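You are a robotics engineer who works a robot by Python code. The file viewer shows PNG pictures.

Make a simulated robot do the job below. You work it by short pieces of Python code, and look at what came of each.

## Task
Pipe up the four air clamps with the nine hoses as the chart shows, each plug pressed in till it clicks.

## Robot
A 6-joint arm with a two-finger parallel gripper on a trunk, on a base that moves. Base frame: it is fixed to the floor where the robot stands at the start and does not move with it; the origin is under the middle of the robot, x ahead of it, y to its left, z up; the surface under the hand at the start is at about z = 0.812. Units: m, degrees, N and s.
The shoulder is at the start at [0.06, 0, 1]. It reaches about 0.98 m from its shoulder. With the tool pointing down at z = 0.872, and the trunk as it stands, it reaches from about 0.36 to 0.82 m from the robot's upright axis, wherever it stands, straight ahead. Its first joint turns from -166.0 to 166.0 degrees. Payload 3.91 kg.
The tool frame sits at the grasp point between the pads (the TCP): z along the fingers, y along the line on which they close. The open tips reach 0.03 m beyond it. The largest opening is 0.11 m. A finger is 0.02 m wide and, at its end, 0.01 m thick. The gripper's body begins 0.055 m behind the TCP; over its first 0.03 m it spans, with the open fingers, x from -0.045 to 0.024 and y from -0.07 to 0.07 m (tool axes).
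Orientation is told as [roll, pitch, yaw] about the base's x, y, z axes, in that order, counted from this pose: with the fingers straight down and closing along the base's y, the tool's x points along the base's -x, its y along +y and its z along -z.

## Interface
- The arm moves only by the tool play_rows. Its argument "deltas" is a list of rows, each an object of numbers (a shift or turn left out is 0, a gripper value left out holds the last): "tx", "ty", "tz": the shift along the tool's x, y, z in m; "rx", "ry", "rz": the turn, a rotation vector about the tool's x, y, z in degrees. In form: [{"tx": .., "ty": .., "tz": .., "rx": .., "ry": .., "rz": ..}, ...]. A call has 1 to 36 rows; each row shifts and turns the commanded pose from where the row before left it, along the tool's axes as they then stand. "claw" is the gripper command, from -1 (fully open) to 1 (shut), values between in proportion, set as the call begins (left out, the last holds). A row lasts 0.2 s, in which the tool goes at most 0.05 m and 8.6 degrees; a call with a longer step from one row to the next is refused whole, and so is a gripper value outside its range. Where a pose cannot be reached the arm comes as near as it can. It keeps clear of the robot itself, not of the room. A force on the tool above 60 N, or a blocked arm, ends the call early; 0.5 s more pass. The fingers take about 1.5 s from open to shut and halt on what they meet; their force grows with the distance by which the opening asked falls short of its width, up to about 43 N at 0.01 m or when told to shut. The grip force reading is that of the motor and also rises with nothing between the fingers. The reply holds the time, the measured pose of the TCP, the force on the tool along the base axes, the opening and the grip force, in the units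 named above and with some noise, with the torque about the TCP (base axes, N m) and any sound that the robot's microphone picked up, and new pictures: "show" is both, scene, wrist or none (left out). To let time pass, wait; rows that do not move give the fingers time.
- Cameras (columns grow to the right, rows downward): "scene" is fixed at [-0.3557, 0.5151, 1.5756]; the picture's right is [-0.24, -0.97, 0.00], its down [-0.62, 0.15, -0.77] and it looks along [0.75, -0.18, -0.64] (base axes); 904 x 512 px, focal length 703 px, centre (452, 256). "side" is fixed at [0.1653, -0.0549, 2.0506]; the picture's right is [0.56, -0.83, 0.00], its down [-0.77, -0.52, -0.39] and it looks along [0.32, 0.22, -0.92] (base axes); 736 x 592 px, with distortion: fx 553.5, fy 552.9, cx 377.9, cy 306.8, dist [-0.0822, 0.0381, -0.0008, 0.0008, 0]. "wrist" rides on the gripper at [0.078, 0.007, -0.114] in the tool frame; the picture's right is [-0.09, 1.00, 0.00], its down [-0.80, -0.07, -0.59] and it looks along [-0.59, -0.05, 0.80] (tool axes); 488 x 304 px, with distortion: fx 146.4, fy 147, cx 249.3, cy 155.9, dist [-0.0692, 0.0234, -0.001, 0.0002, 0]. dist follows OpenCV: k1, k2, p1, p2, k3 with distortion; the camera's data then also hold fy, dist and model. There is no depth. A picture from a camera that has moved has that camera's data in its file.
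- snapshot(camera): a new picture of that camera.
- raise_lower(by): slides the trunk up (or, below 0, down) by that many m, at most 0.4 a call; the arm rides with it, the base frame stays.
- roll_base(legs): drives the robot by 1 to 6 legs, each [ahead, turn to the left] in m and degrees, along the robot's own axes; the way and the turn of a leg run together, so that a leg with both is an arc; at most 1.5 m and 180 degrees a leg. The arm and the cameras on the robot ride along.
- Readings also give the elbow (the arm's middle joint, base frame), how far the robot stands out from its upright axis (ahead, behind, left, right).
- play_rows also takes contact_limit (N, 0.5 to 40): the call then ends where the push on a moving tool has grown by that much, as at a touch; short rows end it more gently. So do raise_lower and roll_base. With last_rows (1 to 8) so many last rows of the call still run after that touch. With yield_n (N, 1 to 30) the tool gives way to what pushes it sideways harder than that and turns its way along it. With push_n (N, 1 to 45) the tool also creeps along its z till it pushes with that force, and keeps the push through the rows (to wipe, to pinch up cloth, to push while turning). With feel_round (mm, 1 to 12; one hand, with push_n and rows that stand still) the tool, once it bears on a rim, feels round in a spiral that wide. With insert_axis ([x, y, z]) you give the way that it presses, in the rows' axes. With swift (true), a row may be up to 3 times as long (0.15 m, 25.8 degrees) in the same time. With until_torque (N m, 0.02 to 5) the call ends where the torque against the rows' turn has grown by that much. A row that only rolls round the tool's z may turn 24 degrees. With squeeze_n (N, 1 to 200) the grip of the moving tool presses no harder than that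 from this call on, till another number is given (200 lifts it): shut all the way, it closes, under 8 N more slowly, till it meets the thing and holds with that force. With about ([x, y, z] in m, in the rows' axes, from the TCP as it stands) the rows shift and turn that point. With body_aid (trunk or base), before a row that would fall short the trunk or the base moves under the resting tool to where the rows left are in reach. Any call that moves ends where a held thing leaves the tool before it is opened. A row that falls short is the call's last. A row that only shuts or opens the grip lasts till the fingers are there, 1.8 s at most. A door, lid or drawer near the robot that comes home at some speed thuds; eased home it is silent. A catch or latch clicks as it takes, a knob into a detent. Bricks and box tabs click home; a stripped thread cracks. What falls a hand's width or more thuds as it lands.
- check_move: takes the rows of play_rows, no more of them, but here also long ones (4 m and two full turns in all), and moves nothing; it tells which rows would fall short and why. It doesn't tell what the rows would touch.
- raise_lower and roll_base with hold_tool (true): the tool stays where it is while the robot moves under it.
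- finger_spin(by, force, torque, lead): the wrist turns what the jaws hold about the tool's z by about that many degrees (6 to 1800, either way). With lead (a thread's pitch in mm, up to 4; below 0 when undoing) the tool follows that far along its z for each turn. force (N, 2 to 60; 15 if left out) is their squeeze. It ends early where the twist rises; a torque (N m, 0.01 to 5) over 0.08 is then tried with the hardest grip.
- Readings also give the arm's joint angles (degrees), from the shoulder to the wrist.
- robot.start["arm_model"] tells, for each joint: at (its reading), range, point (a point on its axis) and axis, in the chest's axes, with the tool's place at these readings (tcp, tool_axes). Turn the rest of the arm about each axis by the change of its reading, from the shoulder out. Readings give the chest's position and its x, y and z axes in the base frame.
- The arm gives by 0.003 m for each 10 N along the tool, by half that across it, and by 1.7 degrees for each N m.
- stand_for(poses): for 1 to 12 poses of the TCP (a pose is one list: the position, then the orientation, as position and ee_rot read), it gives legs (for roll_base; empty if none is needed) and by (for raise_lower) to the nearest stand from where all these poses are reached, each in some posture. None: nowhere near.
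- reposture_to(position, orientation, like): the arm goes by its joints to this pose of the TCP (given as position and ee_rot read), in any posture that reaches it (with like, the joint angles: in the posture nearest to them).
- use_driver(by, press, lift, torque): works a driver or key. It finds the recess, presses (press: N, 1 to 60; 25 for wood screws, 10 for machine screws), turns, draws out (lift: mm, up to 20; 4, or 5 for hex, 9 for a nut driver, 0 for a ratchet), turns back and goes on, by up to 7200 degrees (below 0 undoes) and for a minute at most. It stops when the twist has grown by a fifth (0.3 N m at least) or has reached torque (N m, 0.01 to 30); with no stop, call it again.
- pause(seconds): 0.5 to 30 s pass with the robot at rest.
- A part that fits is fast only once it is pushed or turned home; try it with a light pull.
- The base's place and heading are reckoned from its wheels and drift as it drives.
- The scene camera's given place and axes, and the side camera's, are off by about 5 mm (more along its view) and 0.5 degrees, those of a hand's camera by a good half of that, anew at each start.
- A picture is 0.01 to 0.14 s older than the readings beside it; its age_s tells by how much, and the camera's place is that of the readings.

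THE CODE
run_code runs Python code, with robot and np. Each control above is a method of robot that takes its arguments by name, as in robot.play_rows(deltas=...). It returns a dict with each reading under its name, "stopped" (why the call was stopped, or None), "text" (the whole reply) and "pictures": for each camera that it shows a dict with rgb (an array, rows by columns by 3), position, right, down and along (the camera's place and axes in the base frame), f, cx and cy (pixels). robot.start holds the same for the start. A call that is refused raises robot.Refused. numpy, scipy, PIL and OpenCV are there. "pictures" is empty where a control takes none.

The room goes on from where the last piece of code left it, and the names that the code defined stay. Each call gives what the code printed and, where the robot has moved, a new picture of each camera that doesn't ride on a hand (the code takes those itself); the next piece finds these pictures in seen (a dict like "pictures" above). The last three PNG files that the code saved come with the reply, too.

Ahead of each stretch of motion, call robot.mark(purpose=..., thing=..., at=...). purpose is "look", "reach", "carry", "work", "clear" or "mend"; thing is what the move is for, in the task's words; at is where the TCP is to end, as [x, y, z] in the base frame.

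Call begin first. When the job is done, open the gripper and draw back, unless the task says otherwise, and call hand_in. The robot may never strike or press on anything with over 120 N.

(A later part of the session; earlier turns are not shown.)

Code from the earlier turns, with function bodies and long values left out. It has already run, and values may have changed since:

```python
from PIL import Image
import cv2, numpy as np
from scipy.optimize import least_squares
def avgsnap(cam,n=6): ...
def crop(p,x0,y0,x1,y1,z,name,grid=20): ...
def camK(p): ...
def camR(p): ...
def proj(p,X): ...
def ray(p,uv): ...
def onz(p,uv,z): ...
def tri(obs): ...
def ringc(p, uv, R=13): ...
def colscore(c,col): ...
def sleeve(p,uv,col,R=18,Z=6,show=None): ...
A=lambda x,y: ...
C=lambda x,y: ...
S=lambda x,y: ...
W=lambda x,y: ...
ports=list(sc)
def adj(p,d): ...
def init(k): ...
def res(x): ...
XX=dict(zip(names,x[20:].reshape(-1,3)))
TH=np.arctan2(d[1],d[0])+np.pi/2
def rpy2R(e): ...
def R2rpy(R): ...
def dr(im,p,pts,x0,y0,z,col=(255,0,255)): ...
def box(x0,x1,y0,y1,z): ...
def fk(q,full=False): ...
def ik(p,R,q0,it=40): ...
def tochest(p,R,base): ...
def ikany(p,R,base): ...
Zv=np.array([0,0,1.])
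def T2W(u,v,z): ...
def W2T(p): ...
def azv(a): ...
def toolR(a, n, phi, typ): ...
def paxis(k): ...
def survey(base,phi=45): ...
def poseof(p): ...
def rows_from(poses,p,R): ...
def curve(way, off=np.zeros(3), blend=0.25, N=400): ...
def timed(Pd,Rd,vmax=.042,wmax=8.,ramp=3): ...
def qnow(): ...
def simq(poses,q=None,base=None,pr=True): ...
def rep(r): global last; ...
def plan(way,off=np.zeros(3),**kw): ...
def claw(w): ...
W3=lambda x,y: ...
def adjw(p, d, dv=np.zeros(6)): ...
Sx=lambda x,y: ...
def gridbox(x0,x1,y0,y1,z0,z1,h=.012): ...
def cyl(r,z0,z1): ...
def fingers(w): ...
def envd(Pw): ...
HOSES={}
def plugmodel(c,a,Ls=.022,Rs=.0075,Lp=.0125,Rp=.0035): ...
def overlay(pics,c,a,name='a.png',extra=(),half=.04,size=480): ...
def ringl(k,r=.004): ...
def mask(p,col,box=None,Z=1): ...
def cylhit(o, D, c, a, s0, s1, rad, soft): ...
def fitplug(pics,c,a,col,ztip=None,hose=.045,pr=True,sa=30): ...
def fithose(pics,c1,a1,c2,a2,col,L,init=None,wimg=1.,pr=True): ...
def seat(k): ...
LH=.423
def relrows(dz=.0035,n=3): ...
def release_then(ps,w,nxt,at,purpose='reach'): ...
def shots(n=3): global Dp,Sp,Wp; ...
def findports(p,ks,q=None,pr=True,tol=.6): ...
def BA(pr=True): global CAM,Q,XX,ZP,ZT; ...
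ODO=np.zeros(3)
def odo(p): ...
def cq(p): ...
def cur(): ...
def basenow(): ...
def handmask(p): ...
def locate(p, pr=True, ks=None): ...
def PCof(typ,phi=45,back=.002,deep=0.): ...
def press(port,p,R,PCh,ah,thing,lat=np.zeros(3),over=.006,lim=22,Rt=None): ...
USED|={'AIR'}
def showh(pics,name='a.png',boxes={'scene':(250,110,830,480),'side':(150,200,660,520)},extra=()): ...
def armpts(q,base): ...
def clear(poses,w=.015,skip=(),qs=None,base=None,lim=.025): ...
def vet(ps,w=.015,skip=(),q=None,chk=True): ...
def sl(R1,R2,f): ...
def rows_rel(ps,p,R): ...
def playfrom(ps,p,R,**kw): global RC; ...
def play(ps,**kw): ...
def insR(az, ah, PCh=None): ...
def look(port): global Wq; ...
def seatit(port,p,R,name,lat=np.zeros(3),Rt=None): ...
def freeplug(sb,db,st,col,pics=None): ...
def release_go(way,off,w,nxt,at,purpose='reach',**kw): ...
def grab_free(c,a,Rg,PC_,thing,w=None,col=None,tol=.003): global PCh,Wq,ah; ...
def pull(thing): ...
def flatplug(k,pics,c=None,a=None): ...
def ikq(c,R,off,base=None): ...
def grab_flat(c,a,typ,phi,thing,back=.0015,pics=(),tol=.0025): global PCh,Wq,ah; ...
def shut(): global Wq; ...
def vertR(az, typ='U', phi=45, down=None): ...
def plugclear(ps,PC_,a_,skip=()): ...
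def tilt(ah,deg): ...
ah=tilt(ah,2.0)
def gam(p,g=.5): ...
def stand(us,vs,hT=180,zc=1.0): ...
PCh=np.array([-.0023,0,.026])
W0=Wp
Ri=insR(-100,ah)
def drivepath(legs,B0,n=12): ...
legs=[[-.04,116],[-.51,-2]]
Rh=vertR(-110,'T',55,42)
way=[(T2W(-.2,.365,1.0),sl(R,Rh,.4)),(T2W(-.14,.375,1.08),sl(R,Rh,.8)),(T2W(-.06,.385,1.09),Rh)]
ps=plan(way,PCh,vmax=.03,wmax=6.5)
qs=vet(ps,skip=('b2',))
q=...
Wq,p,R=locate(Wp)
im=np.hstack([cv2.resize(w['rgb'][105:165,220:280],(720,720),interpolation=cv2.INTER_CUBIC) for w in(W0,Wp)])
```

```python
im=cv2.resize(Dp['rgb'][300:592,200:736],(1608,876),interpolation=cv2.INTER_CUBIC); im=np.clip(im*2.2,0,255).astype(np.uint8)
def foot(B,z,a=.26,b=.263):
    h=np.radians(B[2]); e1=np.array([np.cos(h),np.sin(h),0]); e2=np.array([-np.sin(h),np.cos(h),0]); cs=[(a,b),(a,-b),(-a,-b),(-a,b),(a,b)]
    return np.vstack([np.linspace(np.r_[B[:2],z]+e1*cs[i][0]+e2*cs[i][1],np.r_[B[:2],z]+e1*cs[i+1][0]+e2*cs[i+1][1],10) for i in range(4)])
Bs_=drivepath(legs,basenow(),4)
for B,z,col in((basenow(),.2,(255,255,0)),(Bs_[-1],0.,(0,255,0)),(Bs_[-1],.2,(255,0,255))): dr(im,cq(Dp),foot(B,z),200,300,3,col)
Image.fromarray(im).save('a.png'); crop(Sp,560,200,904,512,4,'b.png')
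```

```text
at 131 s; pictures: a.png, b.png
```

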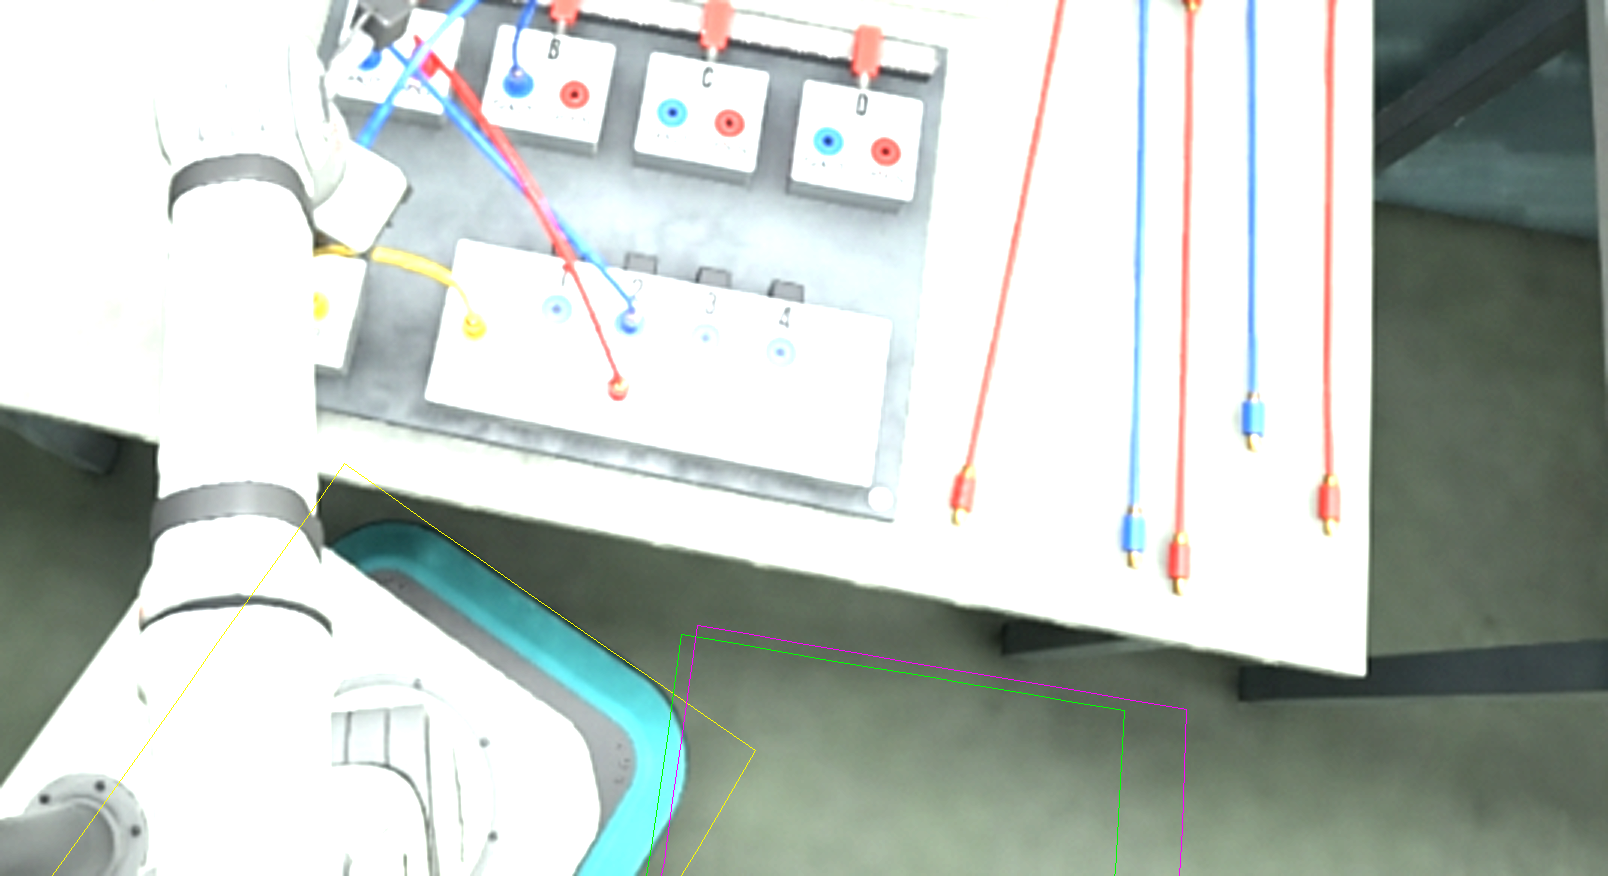

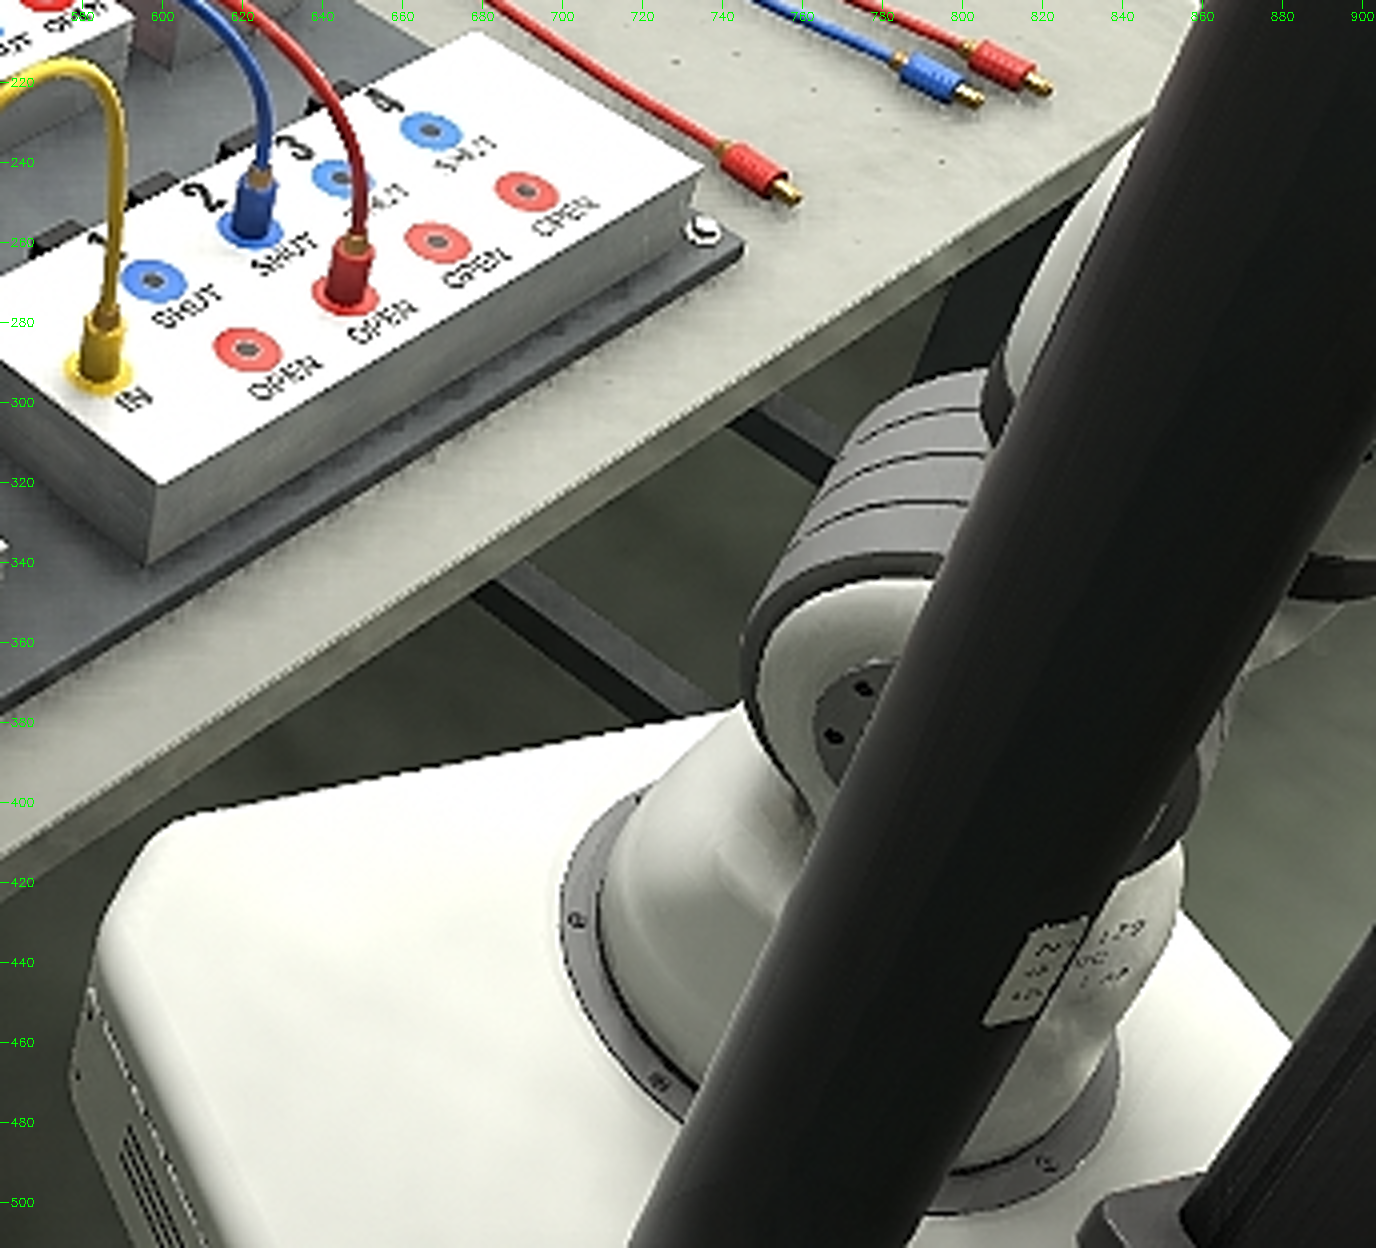

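```python
robot.mark(purpose='carry',thing='blue hose to valve 1 SHUT: shift the base to reach the valves from the front',at=[float(x) for x in cur()[0]])
r=rep(robot.roll_base(legs=[[-.04,116]],hold_tool=True)); print(r['text'])
shots(3); crop(Wp,0,0,488,304,3,'b.png')
```

```text
stop: None | t 147.4 | tcp(T) [-0.0387  0.3894  1.1166] rpy [  0.3   6.9 179.7] | F [-0.4, -0.2, 0.3] | w 0.0144 42.8 | q [  88.3   -0.4  108.5   -3.6   65.8 -154.4] zc 0.9999
clock: 147.4
position: [0.3447, 0.1883, 1.118]
ee_rot: [0.5, 6.9, 179.8]
contact_force: [-0.4, -0.2, 0.3]
torque: [-0.02, -0.01, 0.01]
grip_width: 0.0144
grasp_force: 42.8
joint angles: [88.3, -0.4, 0.0, 108.5, -3.6, 65.8, -154.4]
elbow: [-0.0119, 0.0416, 1.4003]
trunk travel left (down, up): [-0.425, 0.185]
robot x, y, heading: [-0.0218, -0.0307, 112.4]
stands out: [0.26, 0.26, 0.263, 0.502]
chest position: [-0.0221, -0.0289, 0.9999]
chest axes: [[-0.3812, 0.9245, 0.0001], [-0.9245, -0.3812, -0.0001], [-0.0001, -0.0001, 1.0]]
at 147 s; pictures: scene, side, b.png
```

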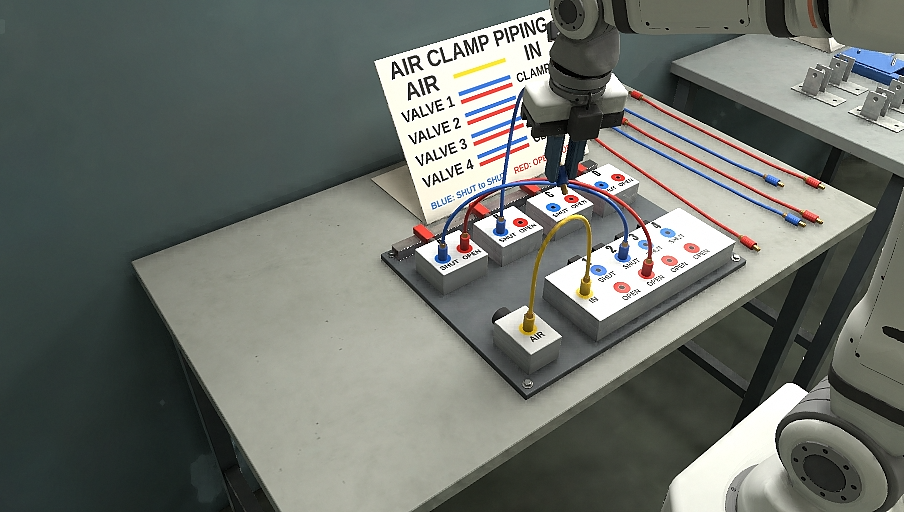

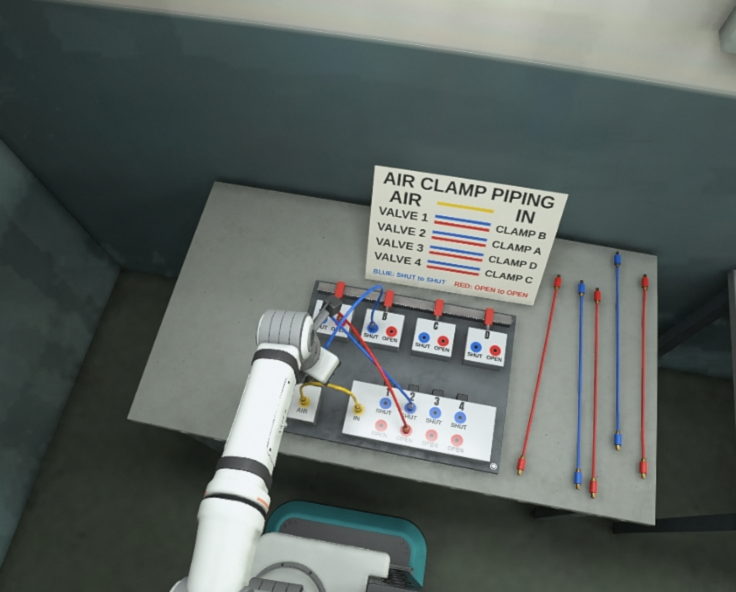

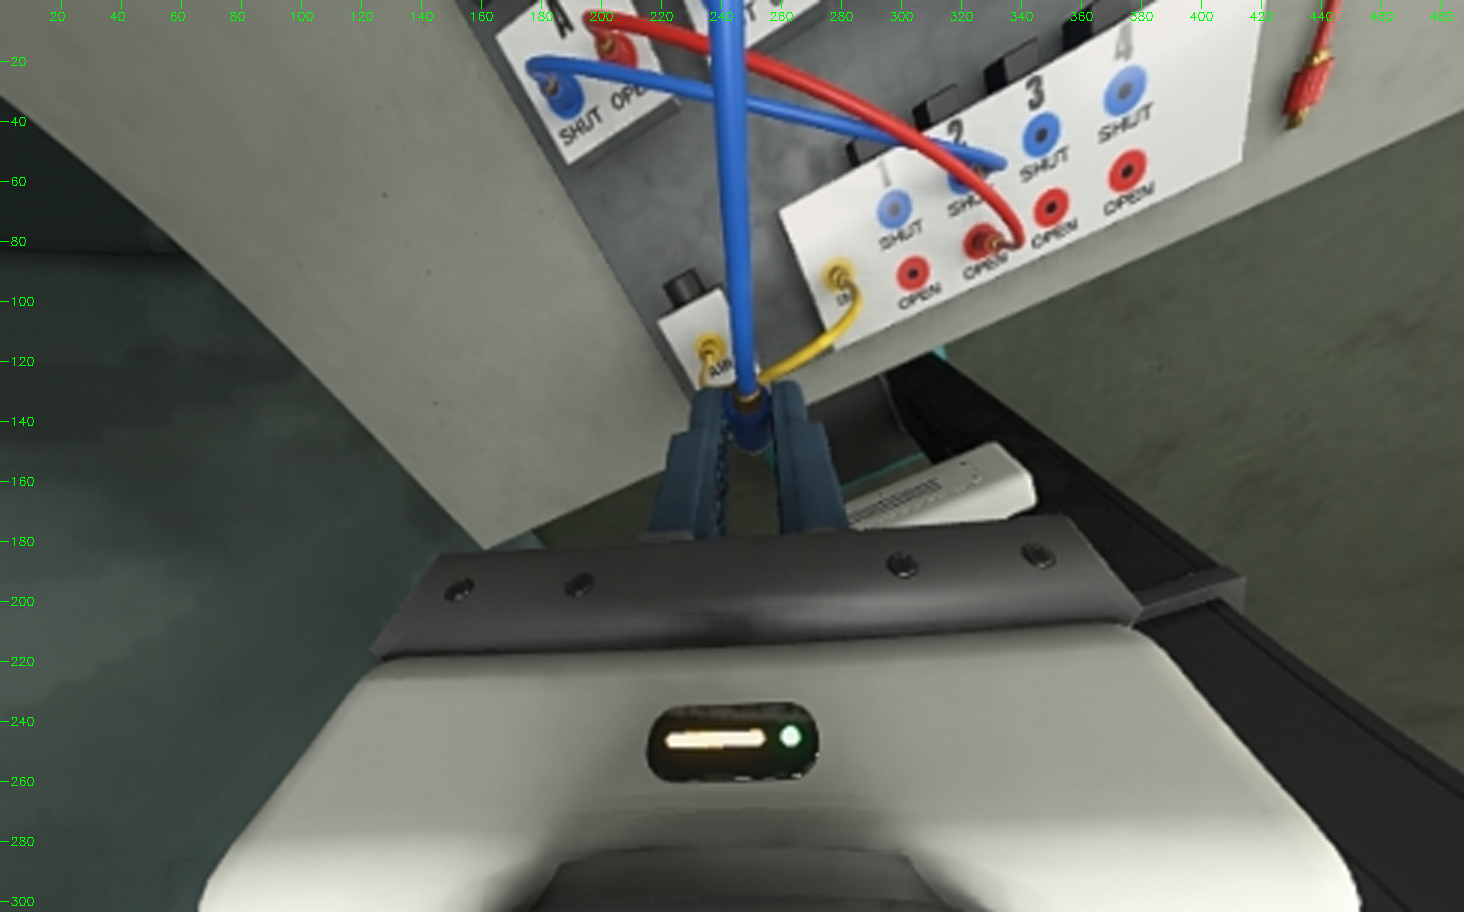

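```python
def fitodo(obs,pr=True):
    # obs: list of (raw wrist picture, {port:pixel})
    global ODO
    def res(x):
        global ODO
        ODO=np.array(x); return np.concatenate([(proj(cq(p_),np.array([XX[k] for k in o]))-np.array(list(o.values()))).ravel() for p_,o in obs])
    so=least_squares(res,np.array(ODO,float),x_scale=[.001,.001,.002]); r_=res(so.x)
    if pr: print('ODO',np.round(ODO[:2],4),round(np.degrees(ODO[2]),2),'res',np.round(np.abs(r_).max(),2)); B=basenow(); print('axis T',np.round(W2T(np.r_[B[:2],0])[:2],4),'heading',round(B[2]+90-np.degrees(TH),2))
fitodo([(Wp,{'1s':(298,69.5),'3s':(347,44.5),'4s':(374.5,30),'1o':(304,91),'3o':(350,69),'4o':(375.5,57)})])
o=findports(Wp,[k for k in ports if k not in USED]); fitodo([(Wp,o)])
```

```text
ODO [-0.0003 -0.0002] 2.14 res 0.32
axis T [ 0.0192 -0.0313] heading 181.69
1s [0.15 0.23] [10.6 13.2] [11.1 13.3] True
3s [-0.25 -0.06] [11.1 15.7] [11.3 16. ] True
4s [-0.36  0.33] [11.1 18.3] [11.5 18.9] True
1o [-0.07 -0.  ] [10.2 12. ] [10.2 12.1] True
3o [-0.12 -0.12] [10.3 13.9] [10.3 14.2] True
4o [-0.37  0.04] [10.3 15.8] [10.4 16. ] True
ODO [-0.0002 -0.0002] 2.09 res 0.31
axis T [ 0.0193 -0.0311] heading 181.64
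at 147 s; pictures: none, as the robot has not moved
```

```python
r=rep(robot.roll_base(legs=[[-.505,0.5]],hold_tool=True)); print(r['text'])
shots(3); crop(Wp,0,0,488,304,3,'b.png'); o=findports(Wp,[k for k in ports if k not in USED])
```

```text
stop: None | t 158.1 | tcp(T) [-0.0586  0.3857  1.1158] rpy [   0.3    6.9 -177.2] | F [0.8, -0.2, 0.1] | w 0.0144 43.3 | q [  37.8   38.8   51.9   -6.8   87.9 -104.9] zc 0.9991
clock: 158.1
position: [0.3403, 0.1913, 1.1181]
ee_rot: [0.5, 6.9, -179.3]
contact_force: [0.8, -0.2, 0.1]
torque: [0.01, 0.05, 0.02]
grip_width: 0.0144
grasp_force: 43.3
joint angles: [37.8, 38.8, 0.0, 51.9, -6.8, 87.9, -104.9]
elbow: [0.2216, -0.165, 1.2871]
trunk travel left (down, up): [-0.425, 0.185]
robot x, y, heading: [0.1746, -0.4929, 113.4]
stands out: [0.631, 0.26, 0.263, 0.502]
chest position: [0.1769, -0.4908, 0.9991]
chest axes: [[-0.3954, 0.9185, 0.0002], [-0.9185, -0.3954, 0.0], [0.0001, -0.0002, 1.0]]
1s [-3.6   1.33] [10.7 13.3] [11.1 13.4] True
3s [-4.57  0.94] [11.3 15.6] [11.2 16.2] True
4s [-5.14  1.43] [11.3 18.5] [11.5 19.1] True
1o [-3.48  0.84] [10.3 12.1] [10.2 12.2] True
3o [-3.99  0.64] [10.3 14. ] [10.2 14.2] True
4o [-4.5  0.7] [10.5 15.8] [10.3 16.2] True
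at 158 s; pictures: scene, side, b.png
```

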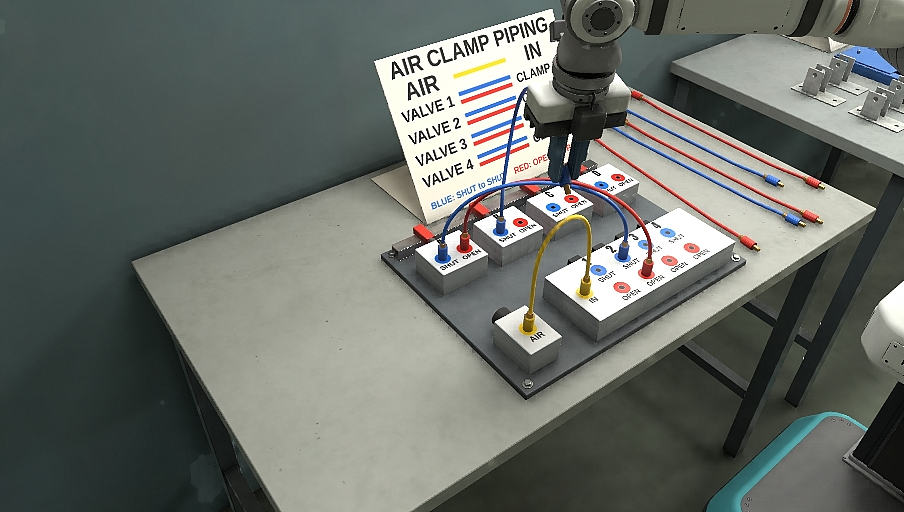

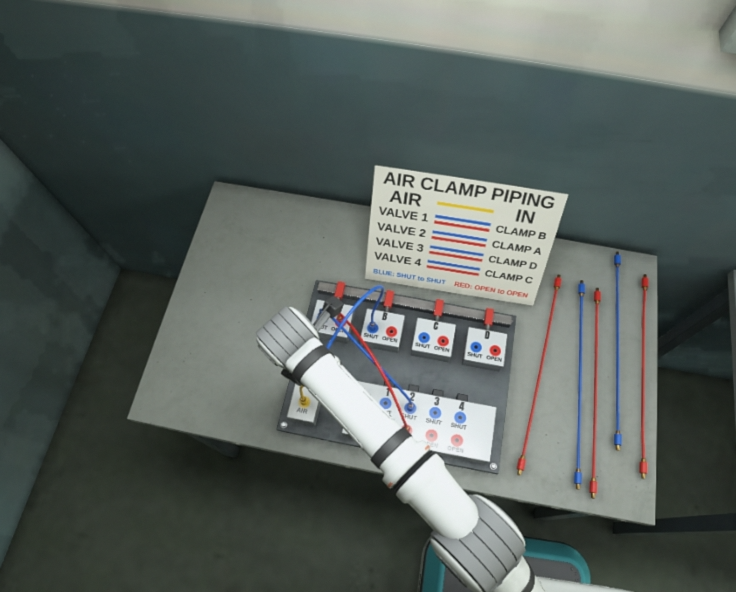

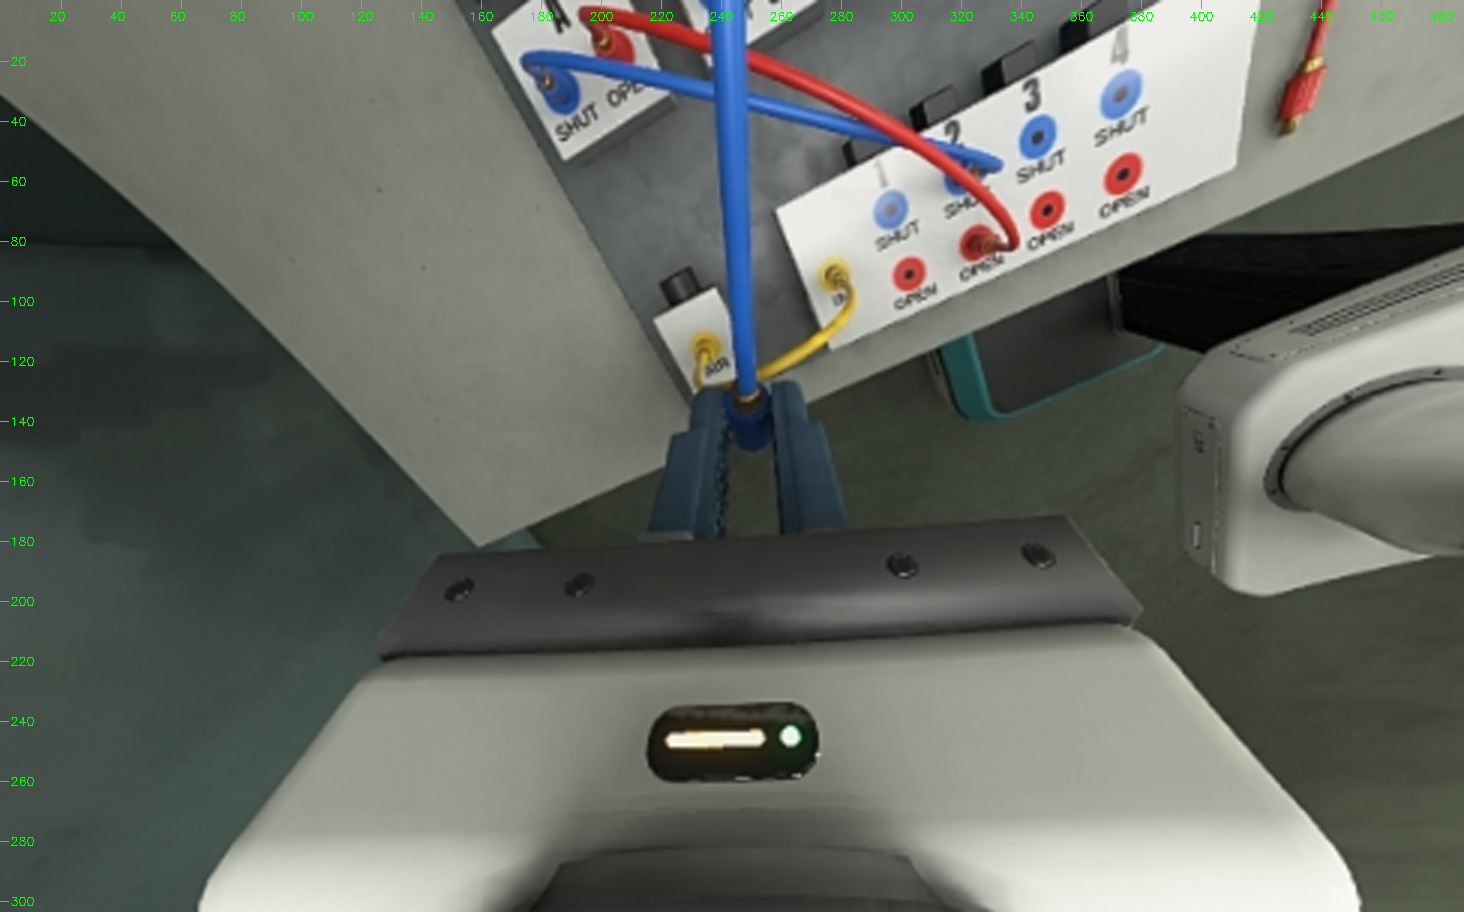

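```python
fitodo([(Wp,o)]); RC=cur()[1]; OBS=[(Wp,o)]
Wq,p,R=locate(Wp)
cc,aa=fitplug([Sp,Wq],p+R@PCh,R@ah,'b',hose=.02); print(R.T@(cc-p),R.T@aa,PCh,ah); overlay([Sp,Wq],p+R@PCh,R@ah,'a.png')
HOSES['b1']=fithose([Sp,Dp],seat('2s'),-Zv,seat('As'),-Zv,'b',LH,init=HOSES['b1'] if np.linalg.norm(HOSES['b1'][0]-seat('2s'))<.05 else HOSES['b1'][::-1])
HOSES['r1']=fithose([Sp,Dp],seat('2o'),-Zv,seat('Ao'),-Zv,'r',LH,init=HOSES['r1'] if np.linalg.norm(HOSES['r1'][0]-seat('2o'))<.05 else HOSES['r1'][::-1])
im=cv2.resize(Wp['rgb'],(1464,912),interpolation=cv2.INTER_CUBIC)
for k in('y','b1','r1'): dr(im,Wq,HOSES[k],0,0,3,(0,255,0))
Image.fromarray(im).save('b.png')
Ri=insR(-100,ah); s1=seat('1s'); n=azv(-100)
way=[(T2W(.035,.345,1.07),sl(R,Ri,.55)),(s1+.05*n+.085*Zv,Ri),(s1+.012*n+.036*Zv,Ri),(s1+.024*Zv,Ri)]
ps=plan(way,PCh,vmax=.028,wmax=6.5); qs=vet(ps,skip=('b2',)); plugclear(ps,PCh,ah,('b2',))
```

```text
ODO [ 0.0015 -0.0064] 1.71 res 0.41
axis T [ 0.528  -0.0132] heading 182.15
rings ['1s', '3s', '4s', '1o', '3o', '4o'] d(T) mm [-0.9  0.2  1.5] deg [-0.03 -0.02 -0.02] res 0.25
plug [-0.0508  0.3853  1.0894] az -112.6 down 38.7 lowest 1.073 cost 18.8
[-0.0035 -0.0003  0.0277] [-0.8493 -0.0318  0.527 ] [-0.0023  0.      0.026 ] [-0.8177 -0.      0.5757]
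apex [0.0069 0.4726 1.0096] len 0.423
apex [0.0295 0.464  1.0117] len 0.423
n 15 q end [ 31.  33. 114. -83.  51. -42.] min [  26.   19.   56.  -83.   51. -105.] max [ 37.  37. 115.  -8.  86. -42.] step [2. 4. 9. 8. 6. 9.] margin 29 err 0.0
clear {'fing': (0.0266, 'valve', 14)} hoses {('r1', 'fing'): (0.018, 11), ('y', 'fing'): (0.024, 13), ('y', 'body'): (0.014, 14), ('r1', 'body'): (0.022, 14)}
every row is in reach
at 158 s; pictures: scene, side, a.png, b.png
```

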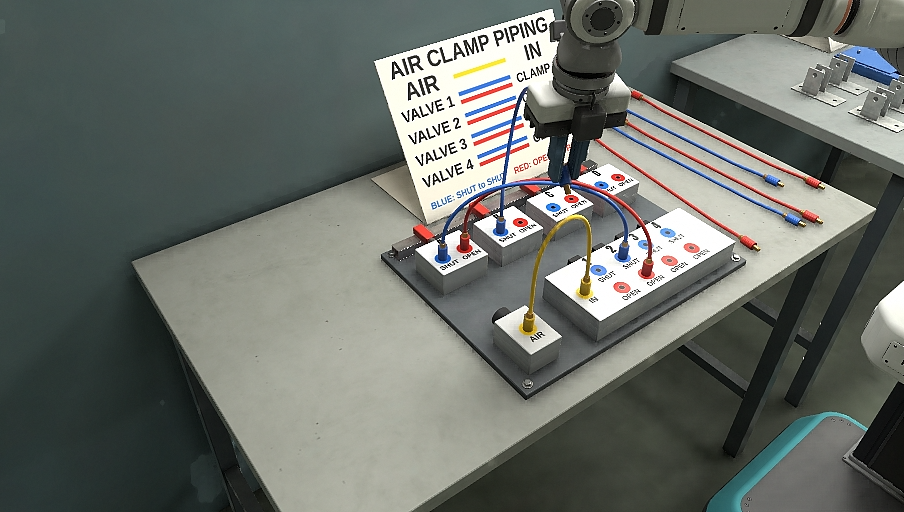

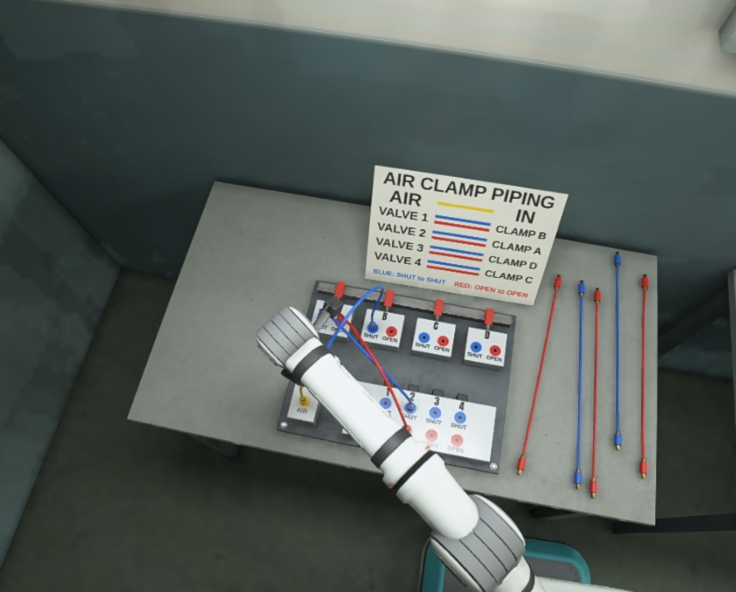

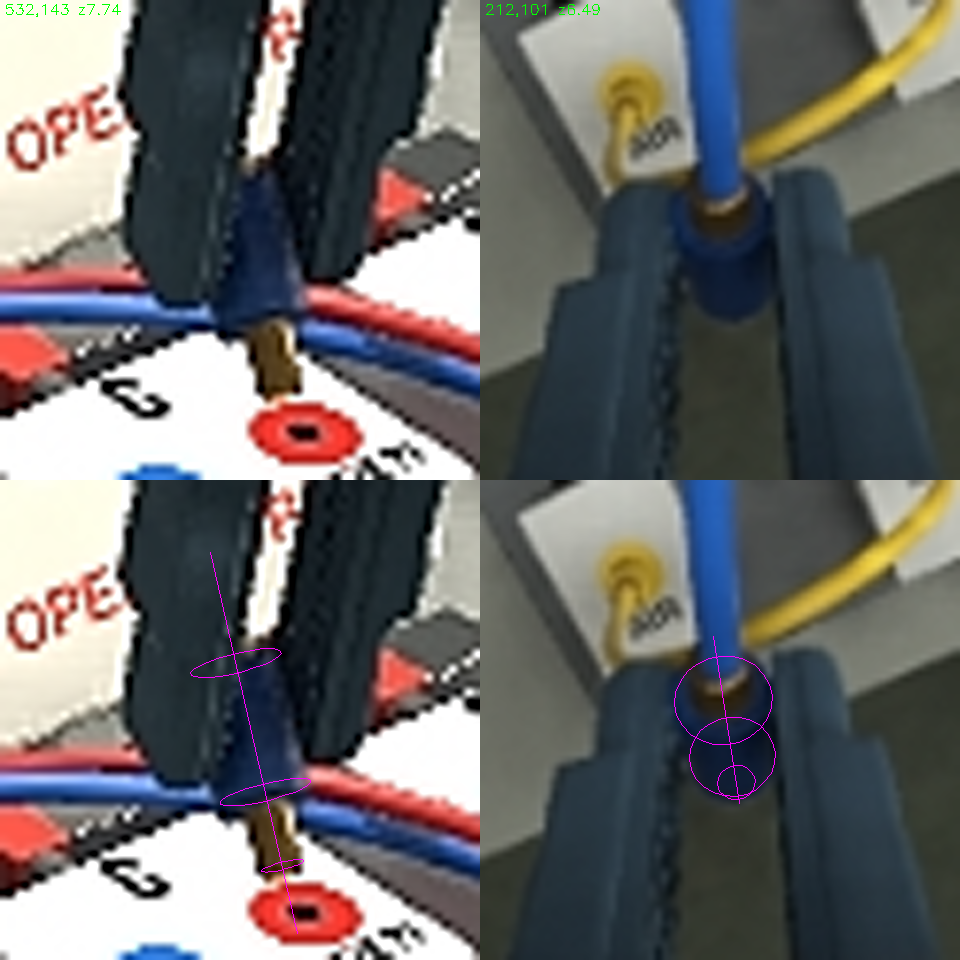

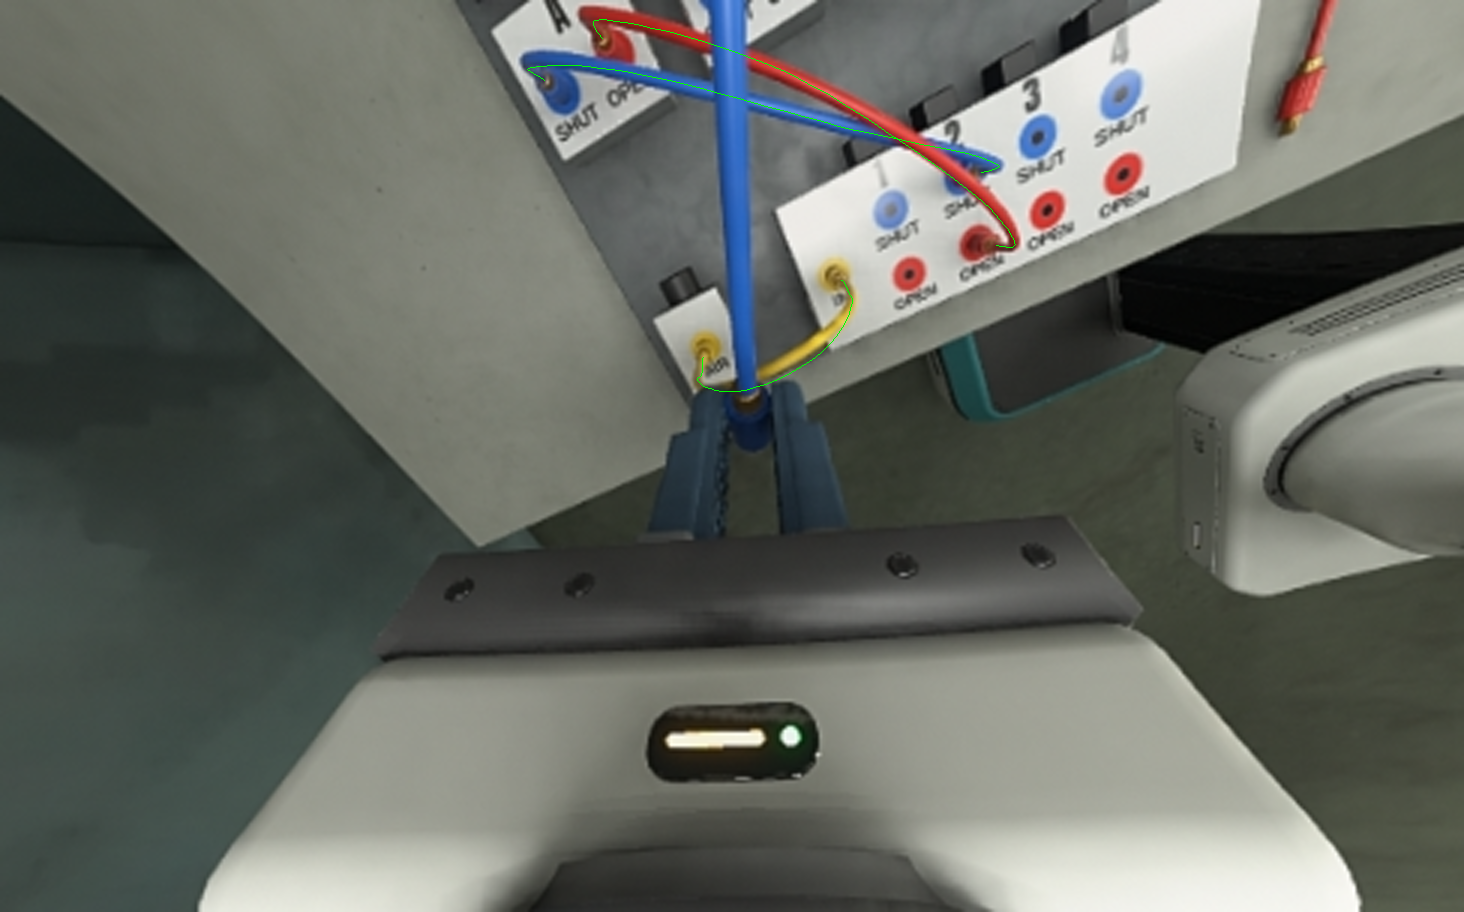

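```python
PCh=np.array([-.003,0,.027]); ah=tilt(ah,1.5); Ri=insR(-100,ah)
way=[(T2W(.035,.345,1.07),sl(R,Ri,.55)),(s1+.05*n+.085*Zv,Ri),(s1+.012*n+.036*Zv,Ri),(s1+.024*Zv,Ri)]
ps=plan(way,PCh,vmax=.028,wmax=6.)
robot.mark(purpose='carry',thing='blue hose from clamp B to valve 1 SHUT',at=[float(x) for x in ps[-1][0]])
play(ps); p,R=look('1s')
```

```text
stop: None | t 161.4 | tcp(T) [0.0714 0.3838 0.9126] rpy [   0.4   56.4 -166.8] | F [0.2, 0.1, 0.1] | w 0.0144 42.9 | q [ 30.5  33.3 113.4 -83.7  52.9 -41.3] zc 0.999
   ["joints allow a turn about the tool's z of: [210.0, -130.0]"]
rings ['Bo', 'Ds', 'Do', '3s', '4s', '4o'] d(T) mm [-1.5 -1.4  0.2] deg [-0.02  0.02  0.06] res 0.09
plug-seat [-0.0022 -0.0004  0.0271] axis [ 0.0048  0.0004 -1.    ]
at 161 s; pictures: scene, side, a.png, b.png
```

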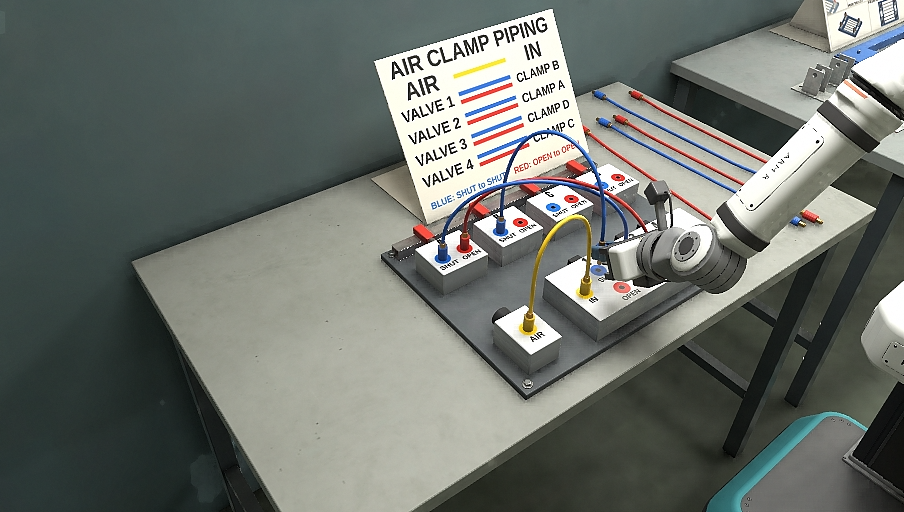

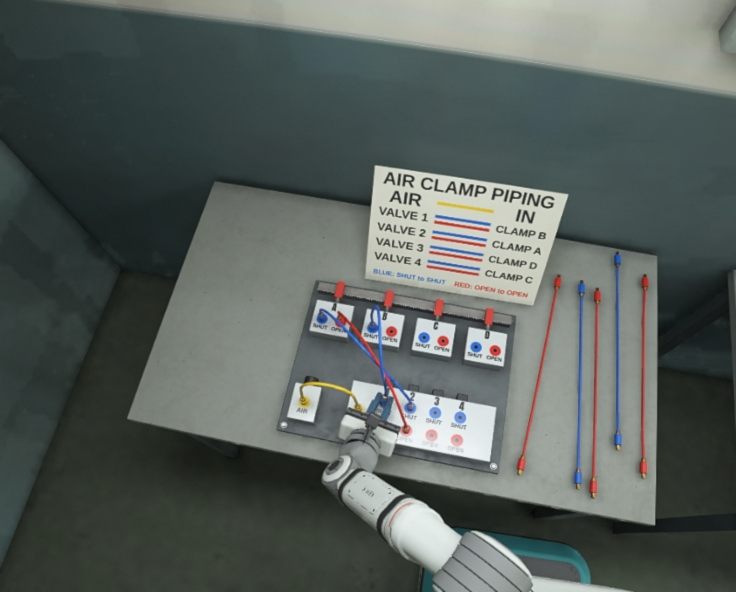

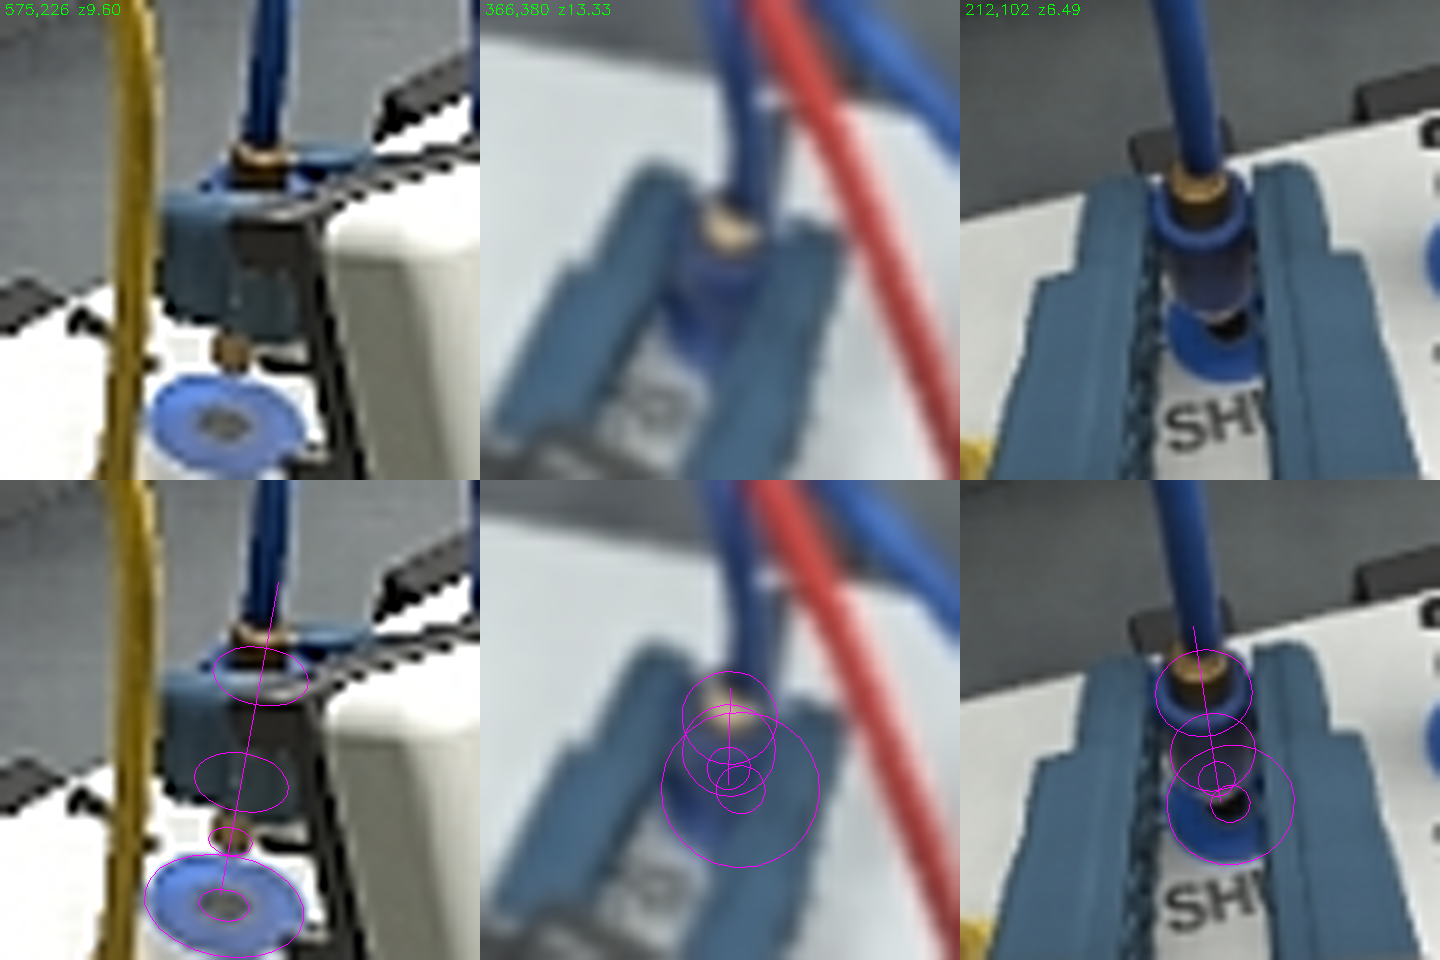

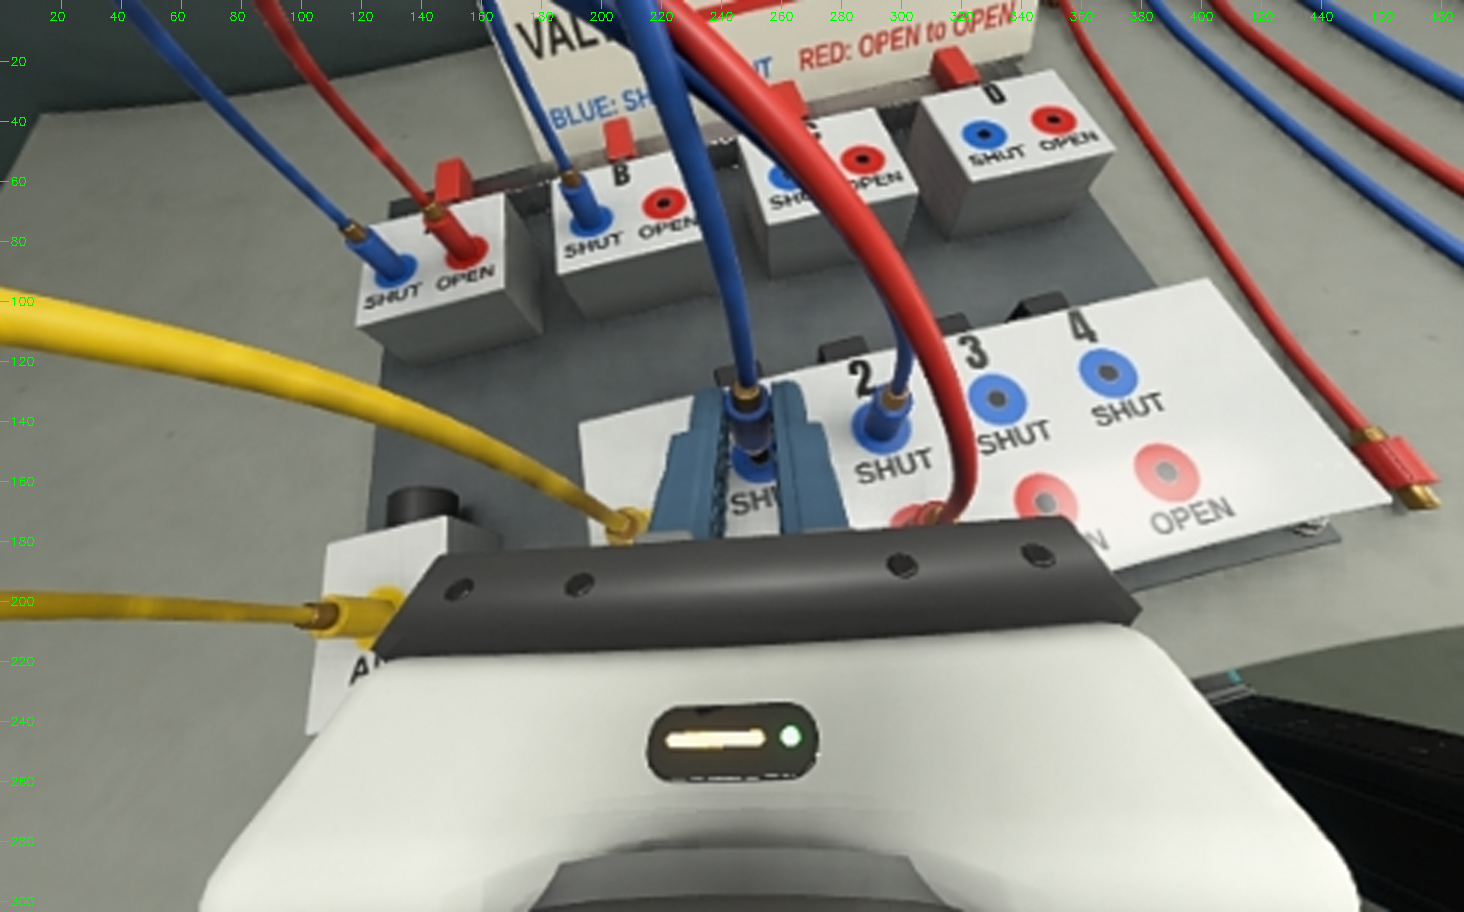

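```python
OBS.append((Wp,findports(Wp,[k for k in ports if k not in USED],pr=False)))
tip=PCh+.0235*ah; ah=tilt(ah,2.5); PCh=tip-.0235*ah
seatit('1s',p,R,'blue plug into valve 1 SHUT',Rt=insR(-100,ah))
```

```text
stop: None | t 163.4 | tcp(T) [0.0718 0.3812 0.8841] rpy [  -0.7   59.7 -167.5] | F [0.0, 2.4, 18.3] | w 0.0144 42.8 | q [ 29.8  37.2 114.4 -89.5  55.1 -33.2] zc 1.0
   ["joints allow a turn about the tool's z of: [200.0, -140.0]", 'heard: snap']
still to go mm -0.1 torque [0.04, -0.35, 0.05]
stop: None | t 164.3 | tcp(T) [0.0726 0.3815 0.8848] rpy [  -0.2   58.3 -167. ] | F [0.5, 1.8, -6.7] | w 0.0144 42.9 | q [ 30.1  36.5 114.5 -88.4  54.1 -34.6] zc 1.0008
   ['mean force: [1.21, 2.58, -6.63]', "joints allow a turn about the tool's z of: [200.0, -130.0]"]
rings ['Cs', 'Ds', 'Do', '4s', '4o'] d(T) mm [-0.4  0.8  0.6] deg [ 0.07 -0.08 -0.04] res 0.07
SNAP [0.0002 0.0011 0.0005]
at 164 s; pictures: scene, side, a.png
```

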